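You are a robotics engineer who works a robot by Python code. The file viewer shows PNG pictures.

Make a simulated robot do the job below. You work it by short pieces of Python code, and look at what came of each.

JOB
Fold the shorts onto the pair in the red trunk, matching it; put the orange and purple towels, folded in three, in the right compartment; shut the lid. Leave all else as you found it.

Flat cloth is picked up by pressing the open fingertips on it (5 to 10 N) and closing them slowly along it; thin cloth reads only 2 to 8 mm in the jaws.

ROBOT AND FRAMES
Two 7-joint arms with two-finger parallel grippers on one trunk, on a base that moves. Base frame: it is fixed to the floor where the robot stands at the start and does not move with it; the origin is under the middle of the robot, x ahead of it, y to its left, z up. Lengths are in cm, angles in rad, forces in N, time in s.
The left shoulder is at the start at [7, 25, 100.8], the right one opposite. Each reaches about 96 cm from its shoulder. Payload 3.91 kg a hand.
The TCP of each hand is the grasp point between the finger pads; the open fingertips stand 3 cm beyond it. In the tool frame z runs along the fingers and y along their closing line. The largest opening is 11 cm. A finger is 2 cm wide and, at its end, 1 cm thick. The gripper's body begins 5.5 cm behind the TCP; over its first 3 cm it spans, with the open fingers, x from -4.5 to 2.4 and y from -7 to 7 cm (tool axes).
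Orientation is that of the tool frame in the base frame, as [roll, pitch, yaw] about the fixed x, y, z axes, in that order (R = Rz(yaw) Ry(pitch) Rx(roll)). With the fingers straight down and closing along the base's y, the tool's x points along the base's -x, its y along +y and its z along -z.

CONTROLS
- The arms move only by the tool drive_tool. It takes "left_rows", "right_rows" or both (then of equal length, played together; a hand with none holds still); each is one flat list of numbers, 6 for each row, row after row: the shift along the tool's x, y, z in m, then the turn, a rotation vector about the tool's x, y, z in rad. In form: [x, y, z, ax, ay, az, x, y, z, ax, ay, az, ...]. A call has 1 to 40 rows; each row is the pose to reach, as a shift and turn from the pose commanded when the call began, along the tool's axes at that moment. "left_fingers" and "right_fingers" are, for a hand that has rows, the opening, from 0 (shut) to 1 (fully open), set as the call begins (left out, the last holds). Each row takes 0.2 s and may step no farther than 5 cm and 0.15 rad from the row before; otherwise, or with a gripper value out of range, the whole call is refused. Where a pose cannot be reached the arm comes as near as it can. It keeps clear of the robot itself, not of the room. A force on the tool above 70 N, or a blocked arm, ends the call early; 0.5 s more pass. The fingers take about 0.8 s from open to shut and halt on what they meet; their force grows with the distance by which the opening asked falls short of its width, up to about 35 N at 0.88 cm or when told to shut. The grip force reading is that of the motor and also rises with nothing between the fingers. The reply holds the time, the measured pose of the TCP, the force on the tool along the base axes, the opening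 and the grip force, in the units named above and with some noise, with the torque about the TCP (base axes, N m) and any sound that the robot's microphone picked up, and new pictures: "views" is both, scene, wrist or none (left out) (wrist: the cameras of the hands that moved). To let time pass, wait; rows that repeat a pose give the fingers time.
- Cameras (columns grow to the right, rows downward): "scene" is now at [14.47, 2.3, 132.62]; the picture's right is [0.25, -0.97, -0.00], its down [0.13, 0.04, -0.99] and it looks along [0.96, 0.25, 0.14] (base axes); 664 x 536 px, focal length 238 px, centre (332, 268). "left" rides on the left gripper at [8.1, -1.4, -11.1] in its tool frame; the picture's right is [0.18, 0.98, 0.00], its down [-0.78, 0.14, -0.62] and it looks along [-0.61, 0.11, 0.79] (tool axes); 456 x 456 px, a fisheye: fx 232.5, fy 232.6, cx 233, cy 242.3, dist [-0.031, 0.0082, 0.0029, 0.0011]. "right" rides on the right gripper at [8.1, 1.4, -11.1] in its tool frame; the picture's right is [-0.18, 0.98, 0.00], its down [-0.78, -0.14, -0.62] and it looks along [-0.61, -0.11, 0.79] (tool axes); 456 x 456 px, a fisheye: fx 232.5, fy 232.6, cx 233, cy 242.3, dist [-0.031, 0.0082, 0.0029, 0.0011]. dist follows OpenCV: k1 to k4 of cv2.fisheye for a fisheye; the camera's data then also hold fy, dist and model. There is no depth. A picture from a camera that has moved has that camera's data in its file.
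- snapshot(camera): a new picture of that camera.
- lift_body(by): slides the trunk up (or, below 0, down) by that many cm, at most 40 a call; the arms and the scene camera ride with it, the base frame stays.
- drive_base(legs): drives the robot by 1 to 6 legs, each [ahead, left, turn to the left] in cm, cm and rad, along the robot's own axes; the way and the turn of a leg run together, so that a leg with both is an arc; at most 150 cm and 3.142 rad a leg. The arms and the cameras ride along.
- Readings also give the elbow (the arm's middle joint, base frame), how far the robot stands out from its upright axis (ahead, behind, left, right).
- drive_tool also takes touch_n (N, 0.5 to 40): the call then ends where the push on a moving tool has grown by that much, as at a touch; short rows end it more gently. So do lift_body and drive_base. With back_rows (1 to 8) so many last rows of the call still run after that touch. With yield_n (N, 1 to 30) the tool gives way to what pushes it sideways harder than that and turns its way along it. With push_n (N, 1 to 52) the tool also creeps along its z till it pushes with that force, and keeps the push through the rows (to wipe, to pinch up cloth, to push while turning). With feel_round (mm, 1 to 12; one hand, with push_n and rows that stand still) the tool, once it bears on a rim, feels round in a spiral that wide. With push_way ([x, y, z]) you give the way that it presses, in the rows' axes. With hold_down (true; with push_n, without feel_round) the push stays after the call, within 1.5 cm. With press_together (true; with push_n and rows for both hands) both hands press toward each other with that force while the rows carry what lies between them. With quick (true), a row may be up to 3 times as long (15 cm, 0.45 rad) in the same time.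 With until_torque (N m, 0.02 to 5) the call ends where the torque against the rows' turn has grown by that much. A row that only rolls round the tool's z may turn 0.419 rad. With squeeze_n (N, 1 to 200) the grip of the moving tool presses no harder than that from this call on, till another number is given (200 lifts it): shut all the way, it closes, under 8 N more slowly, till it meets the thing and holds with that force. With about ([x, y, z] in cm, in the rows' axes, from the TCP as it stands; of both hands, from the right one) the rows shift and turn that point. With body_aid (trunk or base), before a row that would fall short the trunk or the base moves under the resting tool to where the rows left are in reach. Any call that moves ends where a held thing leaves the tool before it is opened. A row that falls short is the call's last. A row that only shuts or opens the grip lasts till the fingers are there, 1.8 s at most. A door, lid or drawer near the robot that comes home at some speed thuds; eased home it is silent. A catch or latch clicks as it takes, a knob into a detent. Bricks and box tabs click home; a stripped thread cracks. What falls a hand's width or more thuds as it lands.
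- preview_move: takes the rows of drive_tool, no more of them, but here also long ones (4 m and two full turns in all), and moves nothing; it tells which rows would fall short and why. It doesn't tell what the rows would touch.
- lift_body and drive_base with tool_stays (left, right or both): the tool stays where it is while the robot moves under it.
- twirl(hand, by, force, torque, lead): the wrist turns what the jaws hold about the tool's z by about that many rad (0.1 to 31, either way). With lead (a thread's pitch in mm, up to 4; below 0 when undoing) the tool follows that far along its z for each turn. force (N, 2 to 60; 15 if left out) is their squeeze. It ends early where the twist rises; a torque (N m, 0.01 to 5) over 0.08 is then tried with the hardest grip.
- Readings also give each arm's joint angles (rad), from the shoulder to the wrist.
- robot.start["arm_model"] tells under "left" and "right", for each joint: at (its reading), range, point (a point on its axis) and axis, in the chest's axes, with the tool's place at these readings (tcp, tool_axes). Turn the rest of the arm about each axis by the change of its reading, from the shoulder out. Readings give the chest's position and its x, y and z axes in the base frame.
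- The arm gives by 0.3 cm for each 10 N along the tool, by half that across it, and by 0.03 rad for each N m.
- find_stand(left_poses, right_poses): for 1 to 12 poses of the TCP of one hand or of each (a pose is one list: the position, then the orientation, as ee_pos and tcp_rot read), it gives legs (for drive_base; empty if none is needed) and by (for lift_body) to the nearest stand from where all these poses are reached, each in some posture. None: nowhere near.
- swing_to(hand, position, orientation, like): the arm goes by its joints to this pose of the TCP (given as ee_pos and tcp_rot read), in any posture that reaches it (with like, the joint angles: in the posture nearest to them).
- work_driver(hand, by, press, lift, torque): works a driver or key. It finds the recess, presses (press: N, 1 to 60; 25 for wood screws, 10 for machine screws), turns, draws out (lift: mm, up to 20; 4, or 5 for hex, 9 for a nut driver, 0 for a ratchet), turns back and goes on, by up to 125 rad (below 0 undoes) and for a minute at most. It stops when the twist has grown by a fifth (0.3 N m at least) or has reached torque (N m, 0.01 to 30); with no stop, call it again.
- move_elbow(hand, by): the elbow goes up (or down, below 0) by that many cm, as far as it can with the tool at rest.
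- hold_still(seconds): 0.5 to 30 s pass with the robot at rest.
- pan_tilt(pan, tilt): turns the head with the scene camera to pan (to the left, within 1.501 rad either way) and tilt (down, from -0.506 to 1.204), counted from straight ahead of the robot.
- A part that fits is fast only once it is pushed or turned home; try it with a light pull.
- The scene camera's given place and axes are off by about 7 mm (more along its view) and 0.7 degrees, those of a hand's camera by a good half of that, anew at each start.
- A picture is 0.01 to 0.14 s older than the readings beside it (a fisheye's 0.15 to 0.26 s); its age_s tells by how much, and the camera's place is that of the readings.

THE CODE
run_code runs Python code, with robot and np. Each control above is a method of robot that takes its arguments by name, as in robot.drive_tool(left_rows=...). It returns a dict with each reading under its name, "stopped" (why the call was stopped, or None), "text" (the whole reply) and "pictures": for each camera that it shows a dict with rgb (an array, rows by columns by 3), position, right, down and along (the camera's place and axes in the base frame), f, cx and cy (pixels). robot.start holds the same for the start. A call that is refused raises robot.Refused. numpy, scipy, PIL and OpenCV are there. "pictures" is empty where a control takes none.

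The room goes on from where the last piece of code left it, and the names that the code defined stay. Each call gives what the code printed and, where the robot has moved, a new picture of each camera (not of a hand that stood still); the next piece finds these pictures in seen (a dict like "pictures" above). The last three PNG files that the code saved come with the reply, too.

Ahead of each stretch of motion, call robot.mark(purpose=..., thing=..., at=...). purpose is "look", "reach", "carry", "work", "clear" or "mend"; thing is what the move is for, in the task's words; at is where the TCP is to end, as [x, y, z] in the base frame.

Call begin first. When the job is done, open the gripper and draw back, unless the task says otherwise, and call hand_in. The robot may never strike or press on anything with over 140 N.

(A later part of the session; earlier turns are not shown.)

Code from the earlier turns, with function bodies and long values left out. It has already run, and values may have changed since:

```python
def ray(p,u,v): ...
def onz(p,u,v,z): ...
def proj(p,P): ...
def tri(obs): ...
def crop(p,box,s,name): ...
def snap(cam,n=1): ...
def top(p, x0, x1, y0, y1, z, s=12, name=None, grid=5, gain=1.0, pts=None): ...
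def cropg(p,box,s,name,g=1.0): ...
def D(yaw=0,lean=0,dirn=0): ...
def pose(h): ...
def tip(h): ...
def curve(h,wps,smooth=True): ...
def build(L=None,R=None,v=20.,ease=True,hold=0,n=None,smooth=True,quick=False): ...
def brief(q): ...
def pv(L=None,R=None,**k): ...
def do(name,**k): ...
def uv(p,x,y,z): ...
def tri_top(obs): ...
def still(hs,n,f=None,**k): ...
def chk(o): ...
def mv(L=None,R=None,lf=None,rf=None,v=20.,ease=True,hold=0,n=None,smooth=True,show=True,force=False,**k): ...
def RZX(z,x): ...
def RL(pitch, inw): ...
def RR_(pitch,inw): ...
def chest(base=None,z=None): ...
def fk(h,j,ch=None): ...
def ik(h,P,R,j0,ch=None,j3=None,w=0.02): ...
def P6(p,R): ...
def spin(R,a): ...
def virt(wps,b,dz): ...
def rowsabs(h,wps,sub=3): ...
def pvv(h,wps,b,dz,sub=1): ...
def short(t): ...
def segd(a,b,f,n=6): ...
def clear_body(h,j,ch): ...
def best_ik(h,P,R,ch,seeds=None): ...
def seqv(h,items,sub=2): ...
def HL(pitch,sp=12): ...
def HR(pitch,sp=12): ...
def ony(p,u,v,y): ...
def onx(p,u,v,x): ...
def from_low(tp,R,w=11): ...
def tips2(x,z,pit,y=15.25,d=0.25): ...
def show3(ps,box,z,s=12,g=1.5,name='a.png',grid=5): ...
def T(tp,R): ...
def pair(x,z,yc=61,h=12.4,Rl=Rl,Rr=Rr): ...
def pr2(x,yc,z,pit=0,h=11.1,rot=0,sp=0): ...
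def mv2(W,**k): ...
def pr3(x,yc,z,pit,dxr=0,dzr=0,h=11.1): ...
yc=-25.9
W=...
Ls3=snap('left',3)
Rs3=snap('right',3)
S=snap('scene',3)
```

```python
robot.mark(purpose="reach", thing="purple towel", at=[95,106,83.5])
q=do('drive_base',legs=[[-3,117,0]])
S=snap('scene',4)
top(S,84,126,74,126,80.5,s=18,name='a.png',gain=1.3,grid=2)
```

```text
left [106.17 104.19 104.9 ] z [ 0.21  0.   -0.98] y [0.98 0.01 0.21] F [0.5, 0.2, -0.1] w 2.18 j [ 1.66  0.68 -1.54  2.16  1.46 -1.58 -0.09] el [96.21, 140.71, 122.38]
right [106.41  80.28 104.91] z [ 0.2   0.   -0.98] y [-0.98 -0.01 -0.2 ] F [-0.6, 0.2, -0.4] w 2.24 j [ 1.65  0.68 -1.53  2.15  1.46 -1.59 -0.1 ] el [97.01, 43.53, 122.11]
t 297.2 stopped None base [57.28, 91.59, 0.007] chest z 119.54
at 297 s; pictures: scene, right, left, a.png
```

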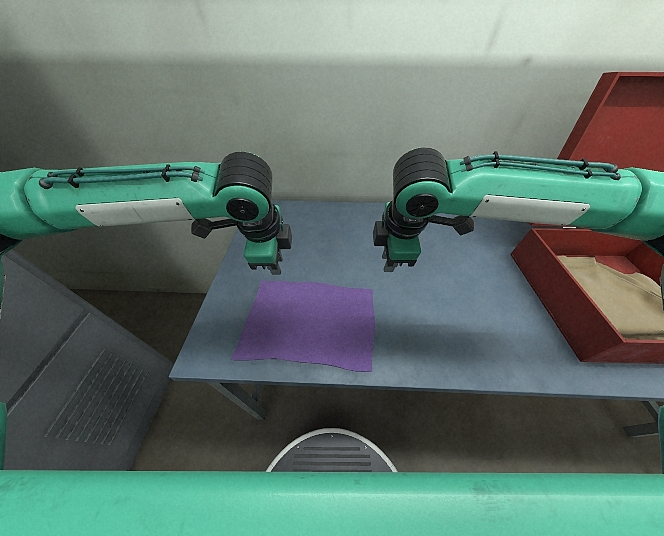

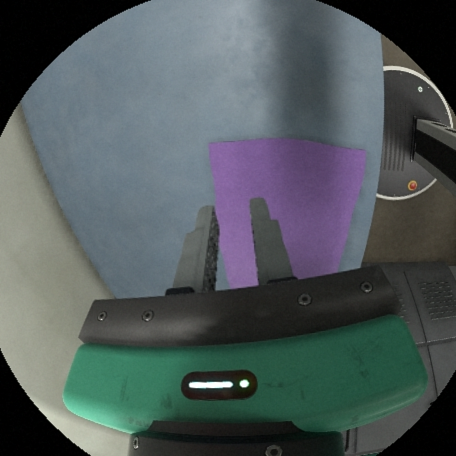

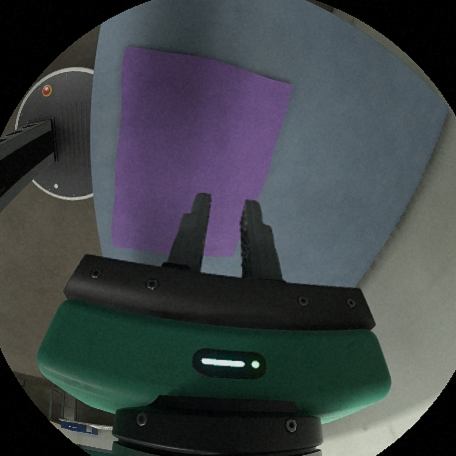

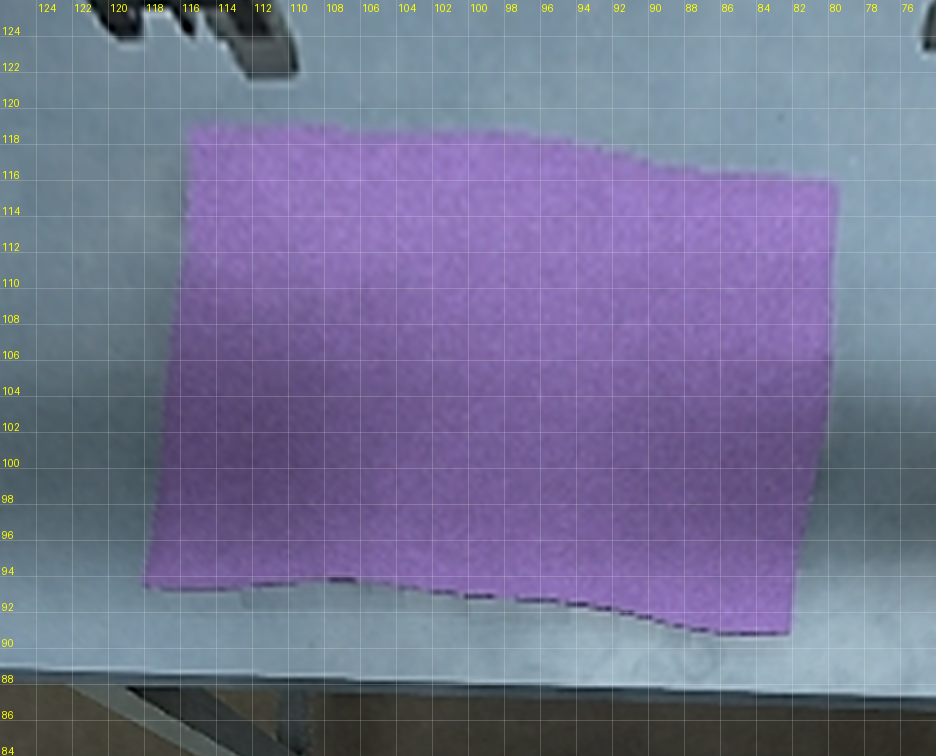

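```python
W=[pr2(106.2,98,98,8,h=11.5,rot=35),pr2(106.15,104,91,2,h=10.6,rot=72),pr2(106.15,105.2,87,0,h=10.2,rot=84)]
q=mv2(W,lf=0.3,rf=0.3,v=20,views='wrist')
Ls3=snap('left',3);Rs3=snap('right',3)
show3([Ls3,Rs3],(86,124,74,124),80.5,s=16,g=1.5,grid=2)
```

```text
left [ 95.98 106.26  90.05] z [-0. -0. -1.] y [ 0.1   0.99 -0.  ] F [-0.1, -0.2, -0.4] w 3.26 j [ 1.34  0.76 -1.67  2.31  1.27 -1.5   1.46] el [93.61, 143.0, 112.6]
right [116.29 104.12  89.98] z [ 0.  0. -1.] y [-0.11 -0.99 -0.  ] F [-0.5, 0.0, -0.2] w 3.33 j [ 1.45 -0.01 -1.68  1.28  1.47 -1.43 -1.73] el [104.1, 69.2, 114.5]
t 300.7 stopped None base [57.28, 91.57, 0.007] chest z 119.63
["left joints allow a turn about the tool's z of: [4.538, -1.571]", "right joints allow a turn about the tool's z of: [4.712, -1.222]"]
at 301 s; pictures: scene, right, left, a.png
```

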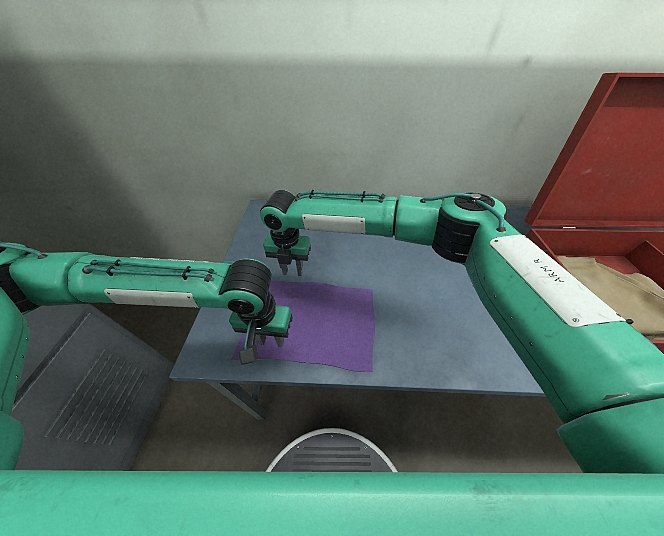

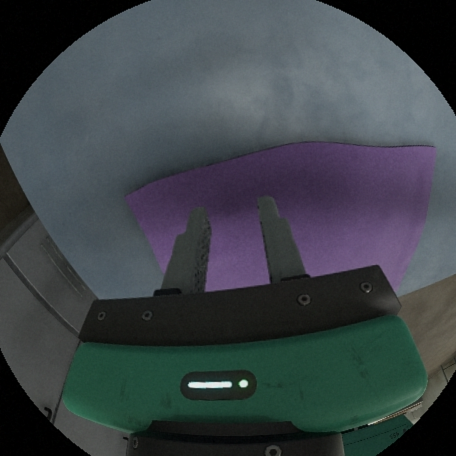

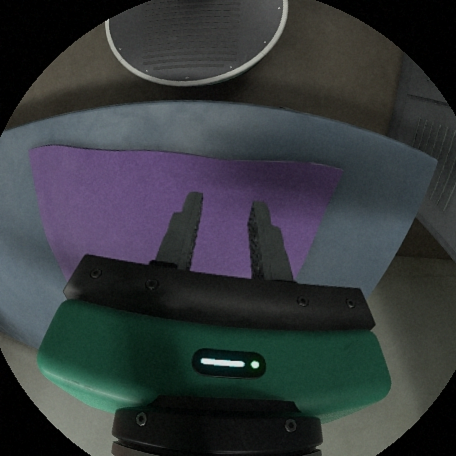

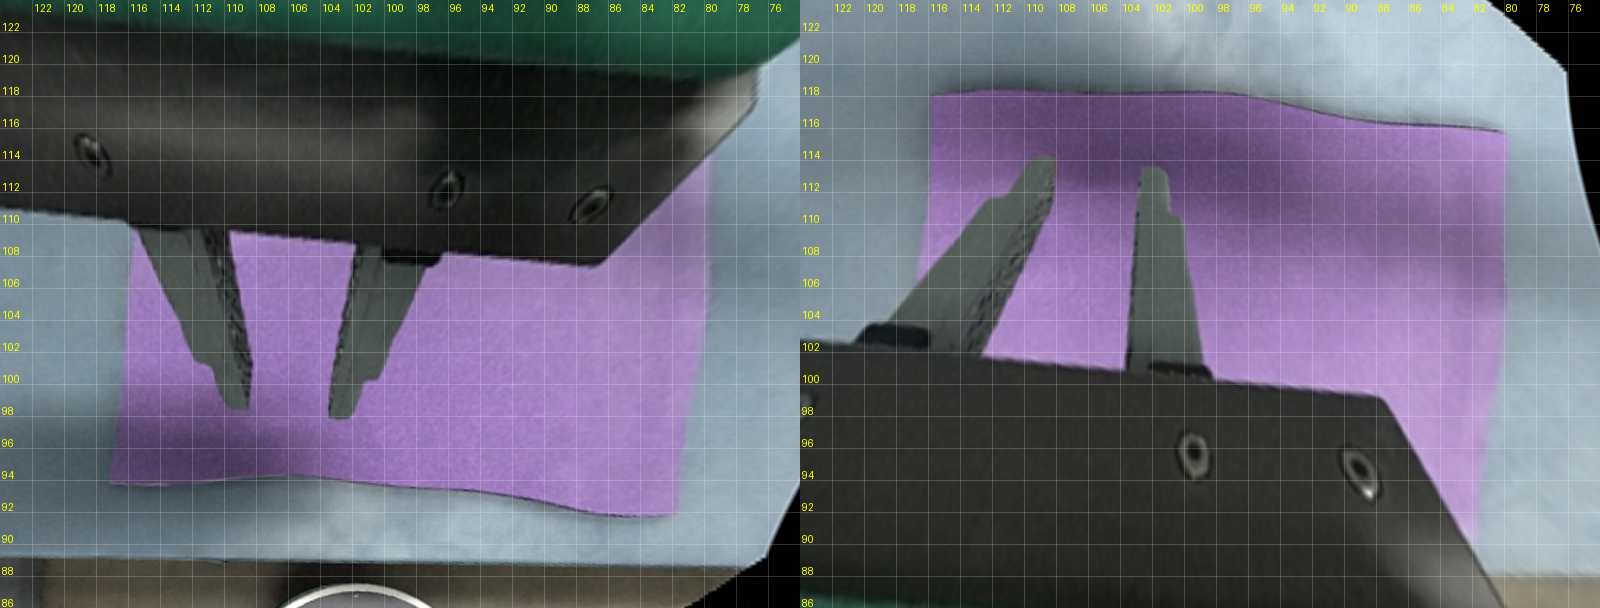

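```python
Rl,Rr=D(270+86),D(90+86)
q=mv([T((96.5,105.45,81.0),Rl)],[T((116.0,104.3,80.8),Rr)],v=10,show=False)
q=still(['left','right'],4,None,push_n=7); brief(q)
q=still(['left','right'],7,0.0,push_n=7,squeeze_n=7,views='wrist'); brief(q)
```

```text
left [ 96.54 105.46  83.5 ] z [ 0.01 -0.   -1.  ] y [ 0.07  1.   -0.  ] F [1.1, -0.8, 6.1] w 3.26 j [ 1.22  0.72 -1.73  2.22  1.11 -1.43  1.48] el [93.41, 141.9, 108.7]
right [115.99 104.26  83.17] z [-0. -0. -1.] y [-0.07 -1.    0.  ] F [-0.8, 0.0, 8.1] w 3.33 j [ 1.35 -0.03 -1.72  1.2   1.41 -1.36 -1.8 ] el [103.28, 70.21, 110.49]
t 303.7 stopped None base [57.28, 91.57, 0.007] chest z 119.66
["left joints allow a turn about the tool's z of: [4.712, -1.92]", "right joints allow a turn about the tool's z of: [4.887, -1.047]"]
left [ 96.51 105.41  83.53] z [ 0.01  0.   -1.  ] y [0.07 1.   0.  ] F [0.4, -0.8, 6.5] w 0.48 j [ 1.22  0.72 -1.73  2.22  1.11 -1.44  1.48] el [93.53, 141.8, 108.7]
right [116.01 104.29  83.18] z [-0. -0. -1.] y [-0.07 -1.    0.  ] F [-1.1, -0.2, 7.0] w 1.43 j [ 1.35 -0.03 -1.72  1.2   1.41 -1.36 -1.8 ] el [103.29, 70.3, 110.4]
t 307.3 stopped None base [57.28, 91.57, 0.007] chest z 119.63
["left joints allow a turn about the tool's z of: [4.712, -1.92]", "right joints allow a turn about the tool's z of: [4.887, -1.047]"]
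at 307 s; pictures: scene, right, left
```

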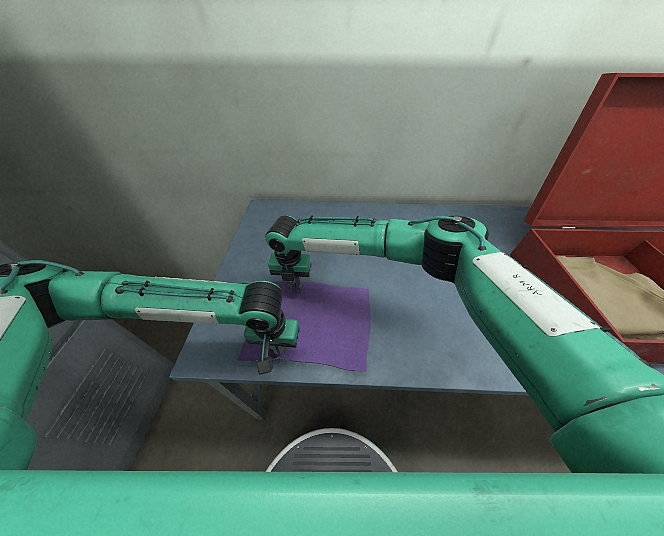

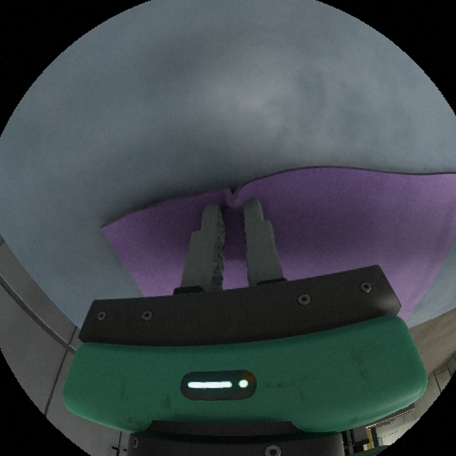

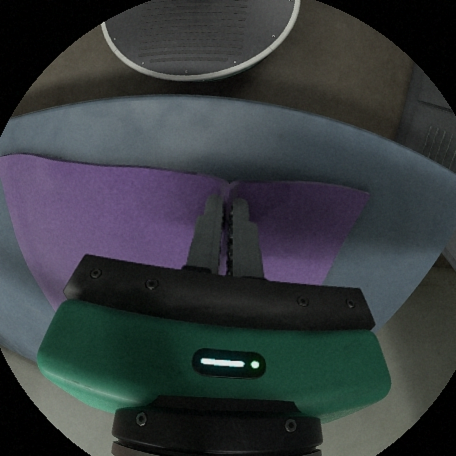

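```python
q=still(['left','right'],5,0.0,push_n=6,squeeze_n=200,views='wrist'); brief(q); print(q['left_finger_force'],q['right_finger_force'])
```

```text
left [ 96.46 105.46  83.56] z [ 0.01  0.   -1.  ] y [0.07 1.   0.  ] F [0.9, -1.3, 3.6] w 0.37 j [ 1.22  0.72 -1.73  2.22  1.11 -1.43  1.48] el [93.42, 141.81, 108.7]
right [116.   104.3   83.18] z [-0. -0. -1.] y [-0.07 -1.    0.  ] F [-1.5, -0.2, 7.0] w 0.61 j [ 1.34 -0.03 -1.72  1.2   1.41 -1.36 -1.8 ] el [103.29, 70.3, 110.4]
t 308.7 stopped None base [57.28, 91.57, 0.007] chest z 119.62
["left joints allow a turn about the tool's z of: [4.712, -1.92]", "right joints allow a turn about the tool's z of: [4.887, -1.047]"]
34.7 25.4
at 309 s; pictures: scene, right
```

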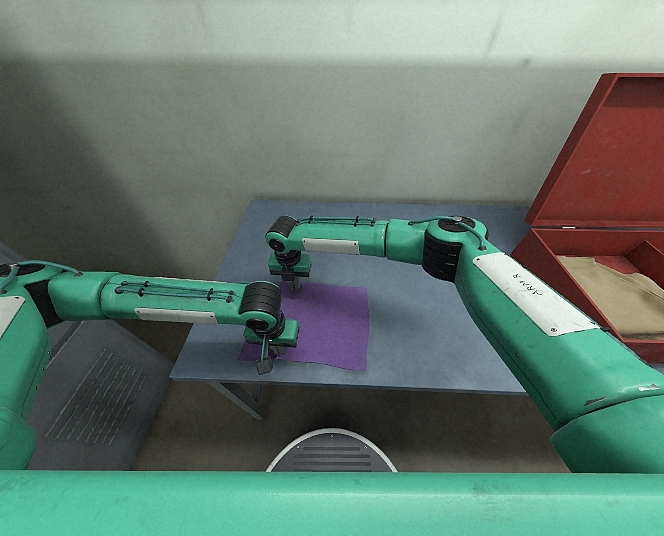

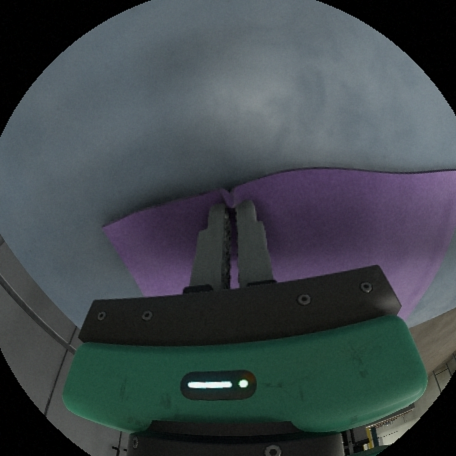

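```python
robot.mark(purpose="carry", thing="purple towel", at=[110,-16,85.5])
h=9.8
W=[pr2(106.2,104.6,87,0,h=h,rot=86.6),pr2(106,101,99,2,h=h,rot=84),pr2(106,97,109,6,h=h,rot=70),pr2(107,93,117,14,h=h,rot=35),pr2(108,91.5,120,20,h=h,rot=0)]
q=mv2(W,v=18,views='wrist',hold=2)
Ls3=snap('left',1);Rs3=snap('right',1);S=snap('scene',1)
cropg(S,(230,120,440,330),4,'a.png',1.5)
cropg({'rgb':np.hstack([Ls3['rgb'][90:260,150:320],Rs3['rgb'][90:260,150:320]])},(0,0,340,170),4,'b.png',1.7)
```

```text
left [107.19 101.22 122.59] z [ 0.34  0.01 -0.94] y [0.94 0.   0.34] F [0.5, -0.2, -0.5] w 0.37 j [ 2.    0.58 -1.45  2.01  1.7  -1.69 -0.13] el [95.39, 137.31, 134.11]
right [106.99  81.53 122.5 ] z [ 0.34  0.   -0.94] y [-0.94 -0.   -0.34] F [-0.6, 0.4, -0.4] w 0.31 j [ 1.94  0.61 -1.38  2.04  1.68 -1.74 -0.13] el [96.1, 45.6, 131.98]
t 314.3 stopped None base [57.28, 91.57, 0.007] chest z 119.53
["left joints allow a turn about the tool's z of: [2.793, -3.142]", "right joints allow a turn about the tool's z of: [3.142, -2.793]"]
at 315 s; pictures: scene, right, left, a.png, b.png
```

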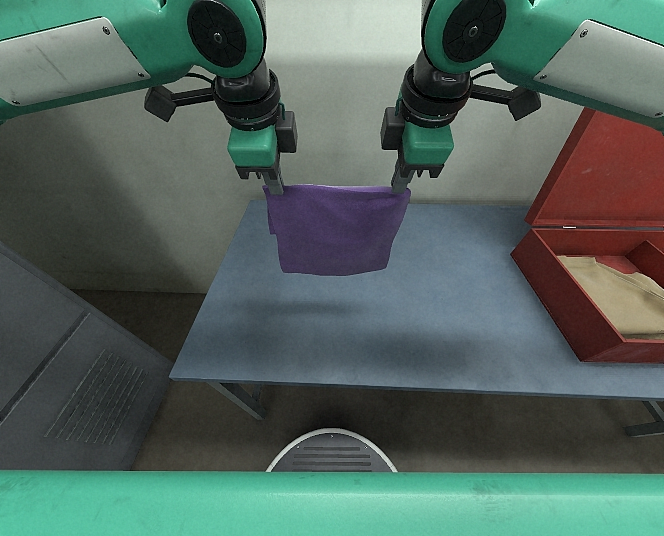

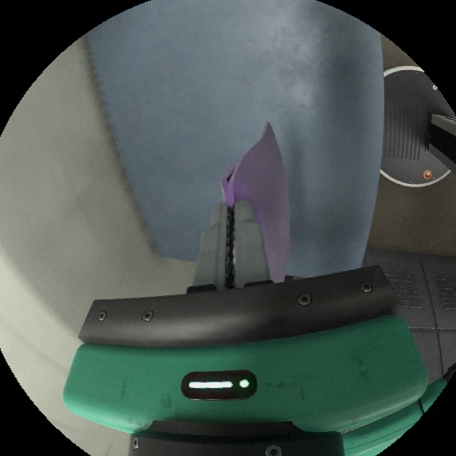

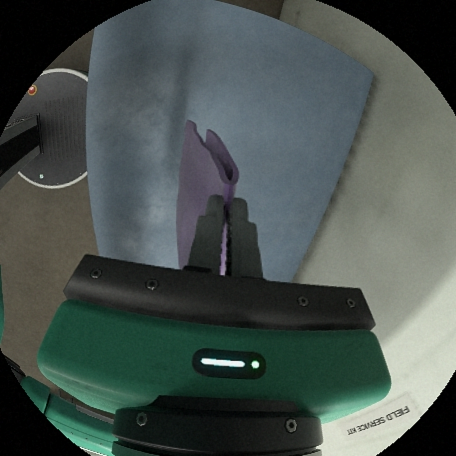

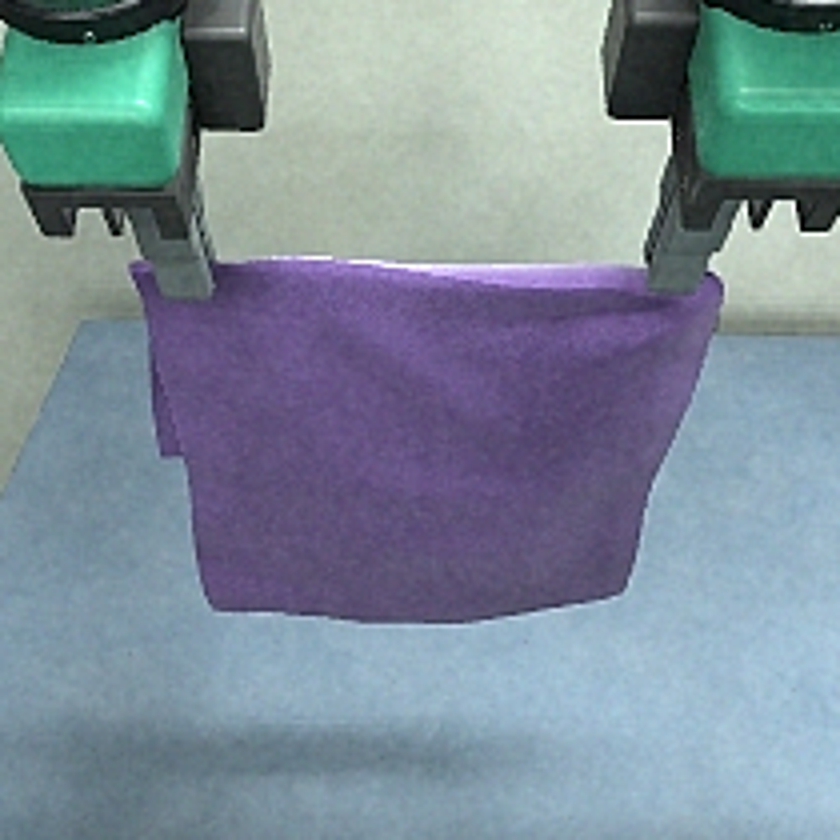

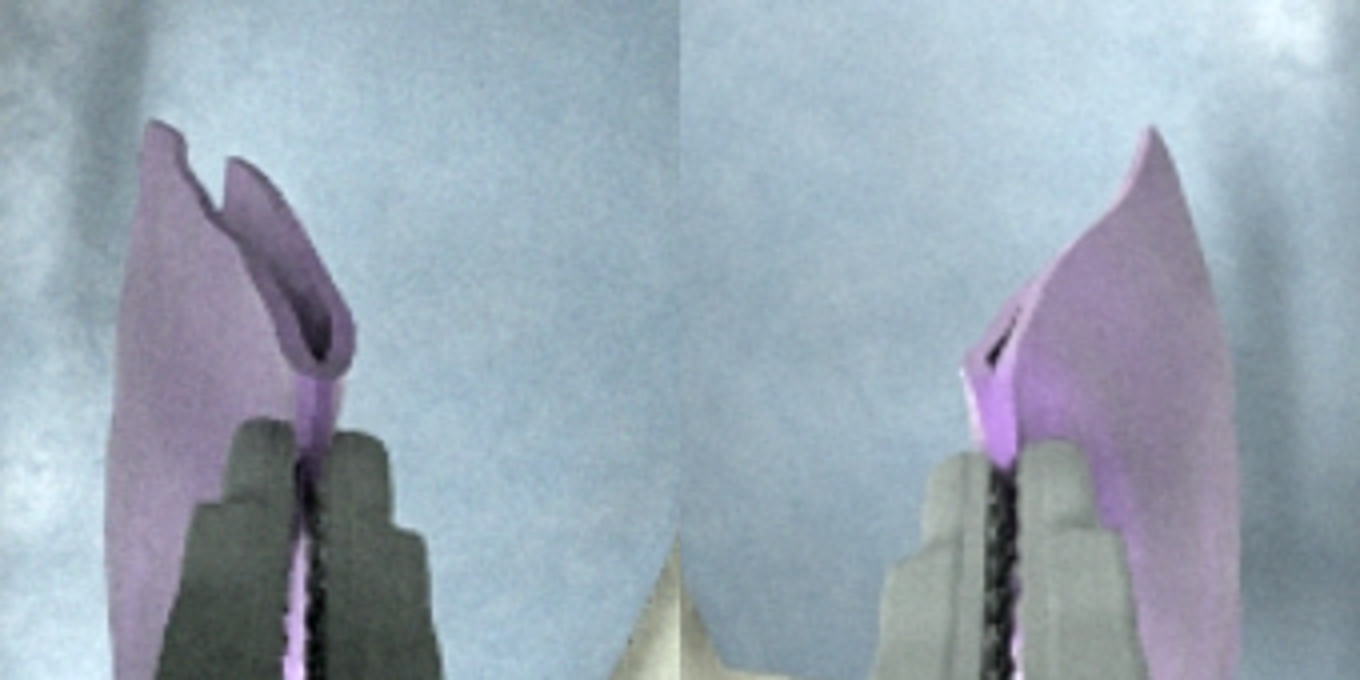

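```python
Ls3=snap('left',1);Rs3=snap('right',1);S=snap('scene',1)
print(tip('left'),tip('right'))
print('botL',tri([(S,230+215/4,120+608/4),(Ls3,150+155/4,90+122/4)]),'flapL',tri([(S,230+161/4,120+456/4),(Ls3,150+232/4,90+158/4)]),'botR',tri([(S,230+625/4,120+592/4),(Rs3,150+(1150-680)/4,90+126/4)]))
for n,(a,b,x) in dict(botL=(215,608,108),botM=(430,622,108),botR=(625,592,108),topL=(132,262,108),topR=(722,280,108)).items(): print(n,onx(S,230+a/4,120+b/4,x))
q=do('drive_base',legs=[[-2,-117,0]])
Ls3=snap('left',3);Rs3=snap('right',3);S=snap('scene',3)
show3([S,Ls3,Rs3],(88,138,-50,-4),80.9,s=11,g=1.5)
```

```text
[108.21 101.24 119.77] [108.01  81.54 119.68]
botL (array([108.67, 103.88,  97.42]), [0.04215310315395029, 0.042153103153976156]) flapL (array([108.49, 104.85, 109.62]), [0.06451389855769764, 0.06451389855769125]) botR (array([109.73,  79.1 ,  98.15]), [0.30721273604772215, 0.3072127360477283])
botL [108.   103.71  98.17]
botM [108.    90.77  96.97]
botR [108.    79.39  99.85]
topL [108.   103.75 120.78]
topR [108.    78.73 120.05]
left [106.07 -15.06 122.57] z [ 0.34  0.01 -0.94] y [0.94 0.   0.34] F [0.7, -0.4, -0.9] w 0.37 j [ 2.    0.58 -1.45  2.02  1.7  -1.69 -0.13] el [94.19, 21.09, 134.12]
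right [105.93 -34.84 122.44] z [ 0.34  0.01 -0.94] y [-0.94 -0.   -0.34] F [-0.5, 0.3, -0.3] w 0.31 j [ 1.94  0.61 -1.38  2.04  1.67 -1.74 -0.13] el [95.1, -70.59, 132.01]
t 320.4 stopped None base [56.08, -24.86, 0.007] chest z 119.57
at 321 s; pictures: scene, right, left, a.png
```

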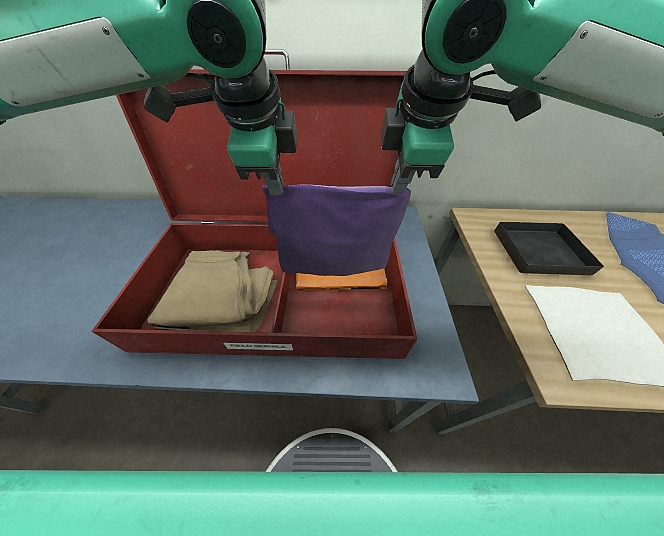

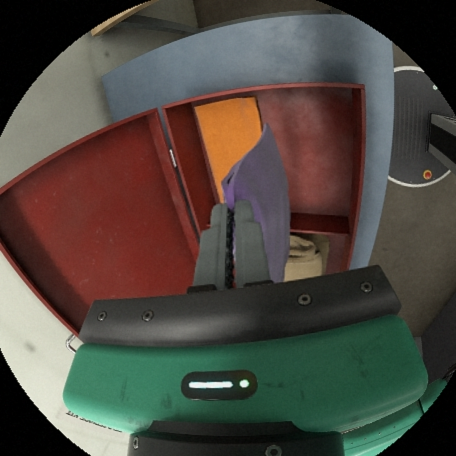

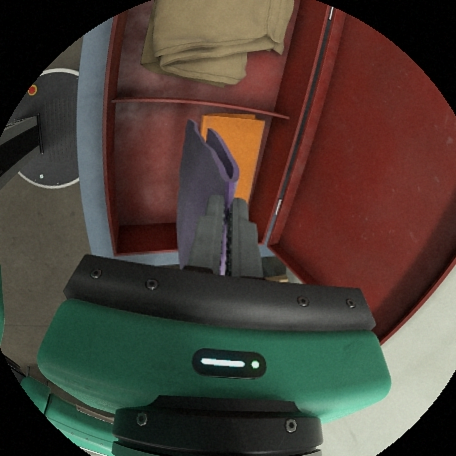

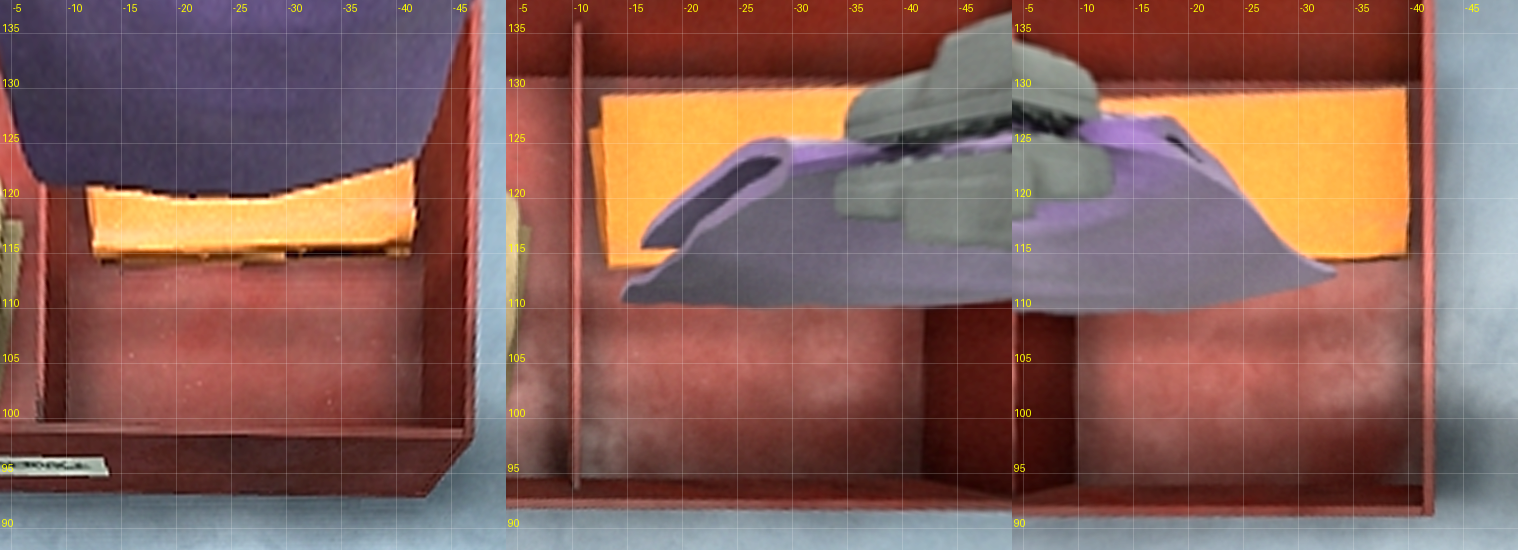

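```python
yc=-25.8;h=9.85
W=[pr3(109.8,yc,109,14,-0.2,-0.3,h),pr3(109.8,yc,103.7,12,-0.3,-0.5,h),pr3(107,yc,101.2,10,-0.2,-0.5,h),pr3(102.3,yc,96,5,0,-0.5,h),pr3(99.2,yc,92.4,0,0,-0.4,h)]
W2=[pr3(98.9,yc,91,0,0,-0.3,h),pr3(102,yc,90,-6,0,-0.2,h),pr3(106.5,yc,87,-15,0,0,h),pr3(109.6,yc,83,-22,0,0,h)]
pv([w[0] for w in W+W2],[w[1] for w in W+W2])
q=mv2(W,v=10,views='wrist')
Ls3=snap('left',3);Rs3=snap('right',3)
show3([Ls3,Rs3],(88,120,-48,-6),81.1,s=16,g=1.6)
cropg({'rgb':np.hstack([Ls3['rgb'][60:280,140:400],Rs3['rgb'][60:280,60:320]])},(0,0,520,220),3,'b.png',1.7)
```

```text
every row is in reach
left [ 99.16 -15.83  95.4 ] z [ 0.  0. -1.] y [1. 0. 0.] F [0.0, -0.7, -0.4] w 0.37 j [ 1.57  0.57 -1.72  2.17  1.48 -1.45  0.03] el [97.51, 20.9, 119.29]
right [ 99.24 -35.45  95.05] z [ 0. -0. -1.] y [-1.  0. -0.] F [-0.3, 0.3, -0.3] w 0.31 j [ 1.5   0.67 -1.65  2.21  1.44 -1.5  -0.02] el [96.31, -72.32, 117.0]
t 325.1 stopped None base [56.08, -24.83, 0.007] chest z 119.54
["left joints allow a turn about the tool's z of: [2.967, -2.967]", "right joints allow a turn about the tool's z of: [2.967, -2.967]"]
at 325 s; pictures: scene, right, left, a.png, b.png
```

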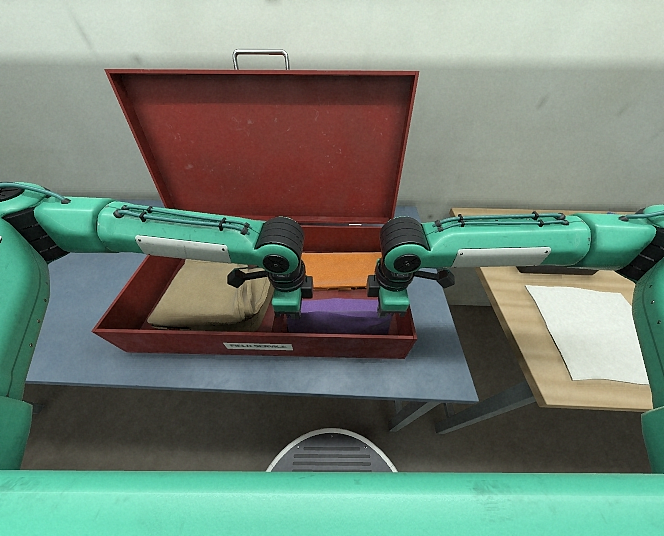

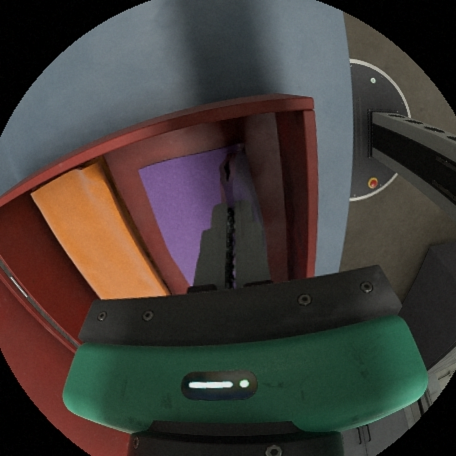

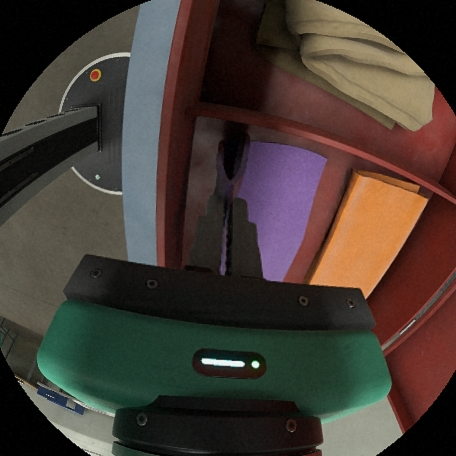

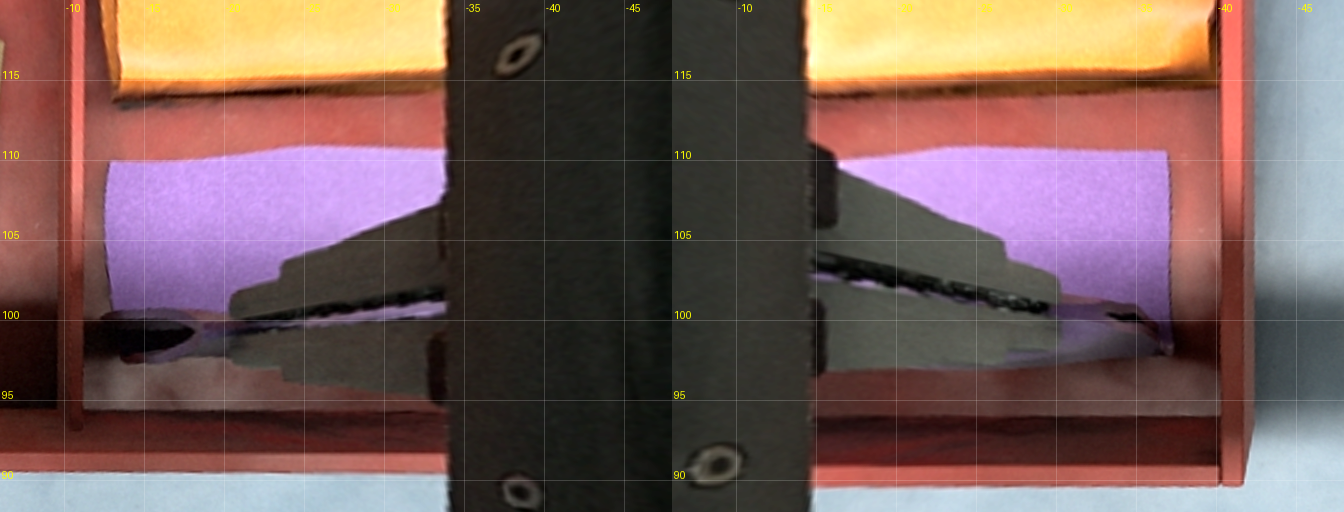

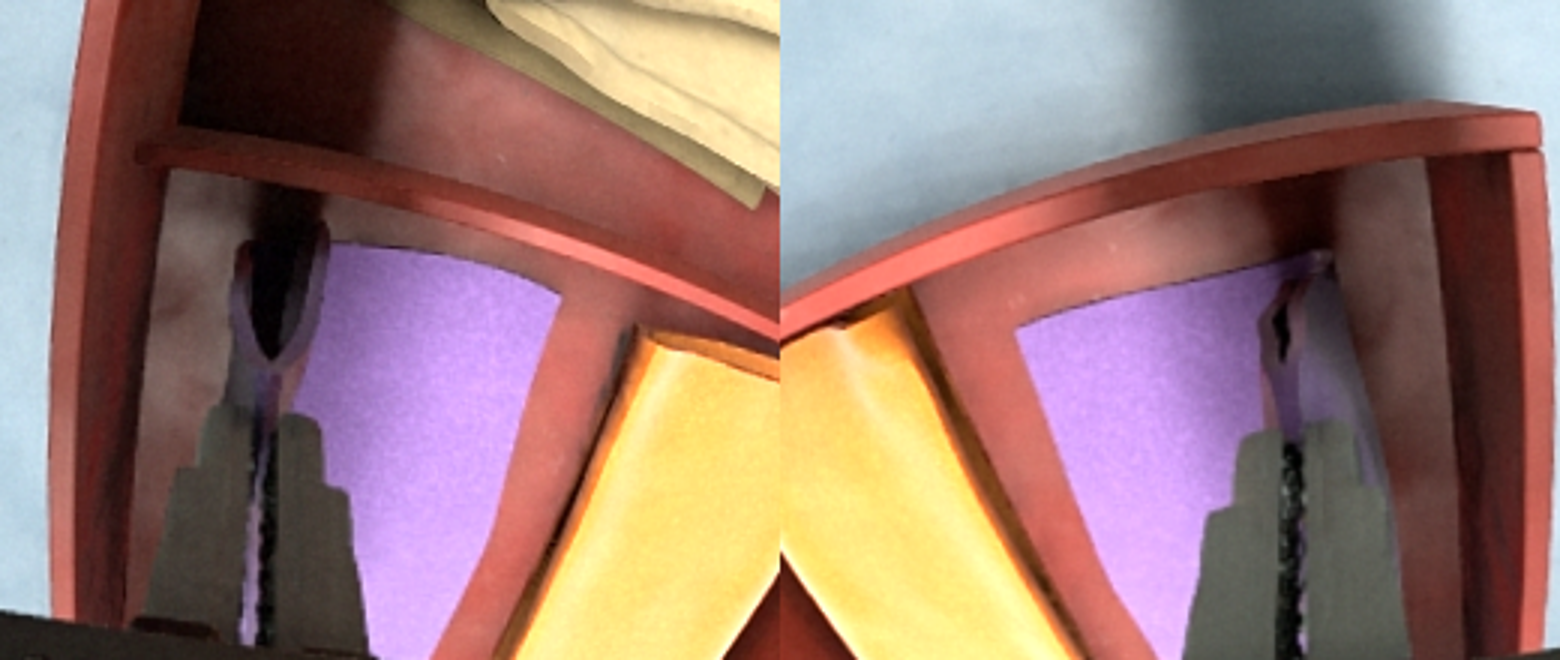

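```python
robot.mark(purpose="work", thing="purple towel", at=[110.5,-15.5,86])
W2=[pr3(98.8,yc,91,0,0,-0.3,h),pr3(102,yc+0.2,90,-6,0,-0.2,h),pr3(106.3,yc+0.4,87,-15,0.1,0,h),pr3(108.4,yc+0.6,84.6,-20,0.3,0,h),pr3(109.2,yc+0.6,83,-22,0.5,0,h)]
q=mv2(W2,v=7,views='wrist')
Ls3=snap('left',3);Rs3=snap('right',3);S=snap('scene',3)
show3([S,Ls3],(88,120,-48,-6),81.6,s=16,g=1.6)
```

```text
left [110.4  -15.49  85.81] z [-0.37 -0.   -0.93] y [ 0.93 -0.   -0.37] F [-0.9, -1.3, 1.5] w 0.37 j [ 1.39  0.43 -1.73  1.52  1.75 -1.51 -0.51] el [99.39, 15.89, 112.71]
right [110.78 -35.07  85.79] z [-0.37  0.   -0.93] y [-0.93 -0.    0.37] F [-0.4, 0.4, -0.3] w 0.31 j [ 1.35  0.49 -1.67  1.54  1.71 -1.55 -0.52] el [98.9, -66.31, 111.5]
t 328.8 stopped None base [56.08, -24.83, 0.007] chest z 119.63
["left joints allow a turn about the tool's z of: [2.443, -3.84]", "right joints allow a turn about the tool's z of: [3.491, -2.443]"]
at 329 s; pictures: scene, right, left, a.png
```

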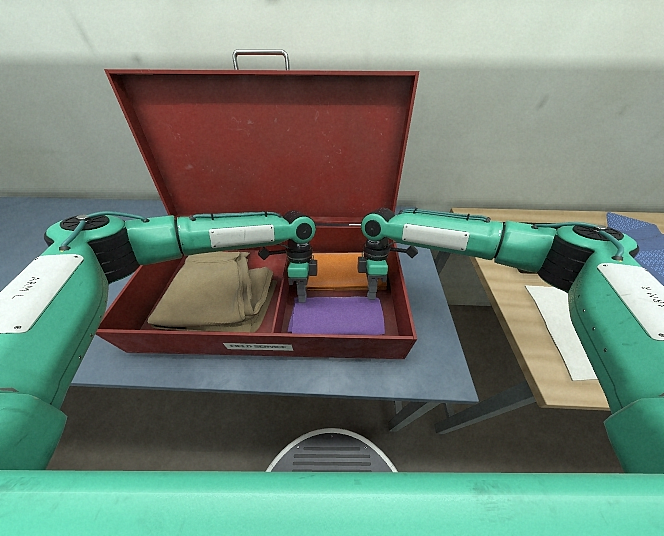

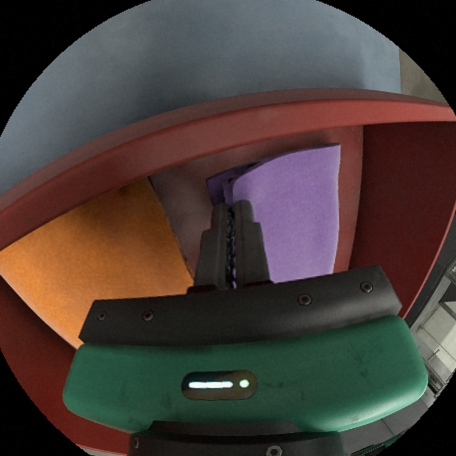

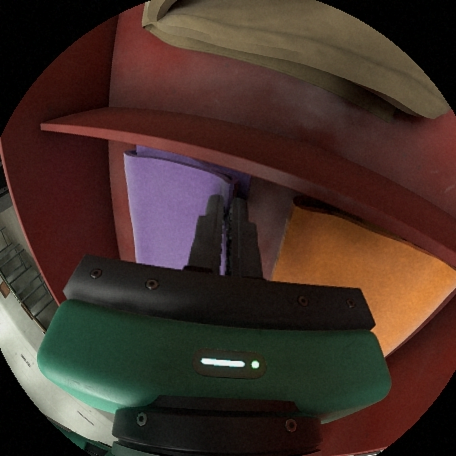

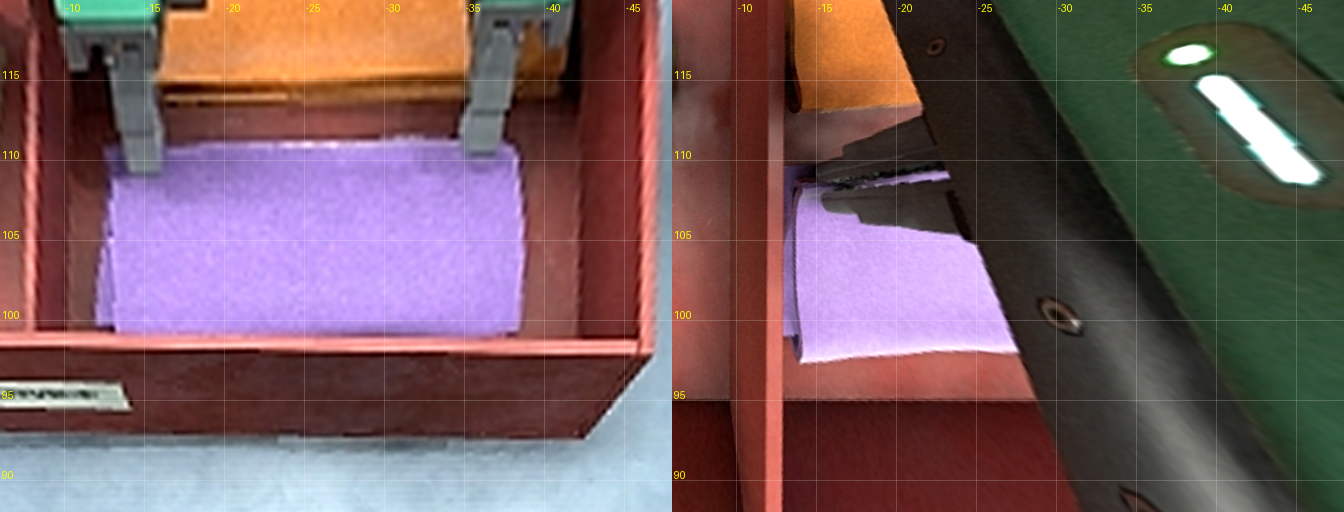

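```python
robot.mark(purpose="clear", thing="purple towel", at=[108,-12,106])
q=mv2([pr3(109.4,yc+0.6,83.5,-22,0.5,0,h)],lf=0.2,rf=0.2,n=3,ease=False,show=False)
q=mv2([pr3(110.8,yc+0.6,86.5,-20,0.5,0,h),pr3(110,yc+0.6,94,-8,0.3,0,h+0.5),pr3(106,yc+1,103,6,0,0,h=13)],v=14,views='wrist')
Ls3=snap('left',3);Rs3=snap('right',3);S=snap('scene',3)
show3([S,Ls3,Rs3],(90,136,-48,-6),81.6,s=12,g=1.5)
top(Ls3,90,136,-14,32,83.3,s=16,gain=1.5,name='b.png')
cropg(S,(90,35,440,370),3,'c.png',1.3)
```

```text
left [105.71 -11.9  106.02] z [ 0.1   0.01 -0.99] y [0.99 0.   0.1 ] F [0.4, 0.0, -0.2] w 2.18 j [ 1.74  0.67 -1.61  2.08  1.62 -1.55 -0.17] el [95.0, 24.12, 125.0]
right [105.79 -37.71 106.01] z [ 0.1  -0.01 -1.  ] y [-1.   0.  -0.1] F [-0.5, 0.2, -0.2] w 2.21 j [ 1.68  0.71 -1.54  2.09  1.59 -1.61 -0.17] el [95.2, -73.59, 123.12]
t 332.2 stopped None base [56.08, -24.83, 0.007] chest z 119.54
["left joints allow a turn about the tool's z of: [2.793, -3.142]", "right joints allow a turn about the tool's z of: [3.142, -2.793]"]
at 332 s; pictures: scene, right, left, a.png, b.png, c.png
```

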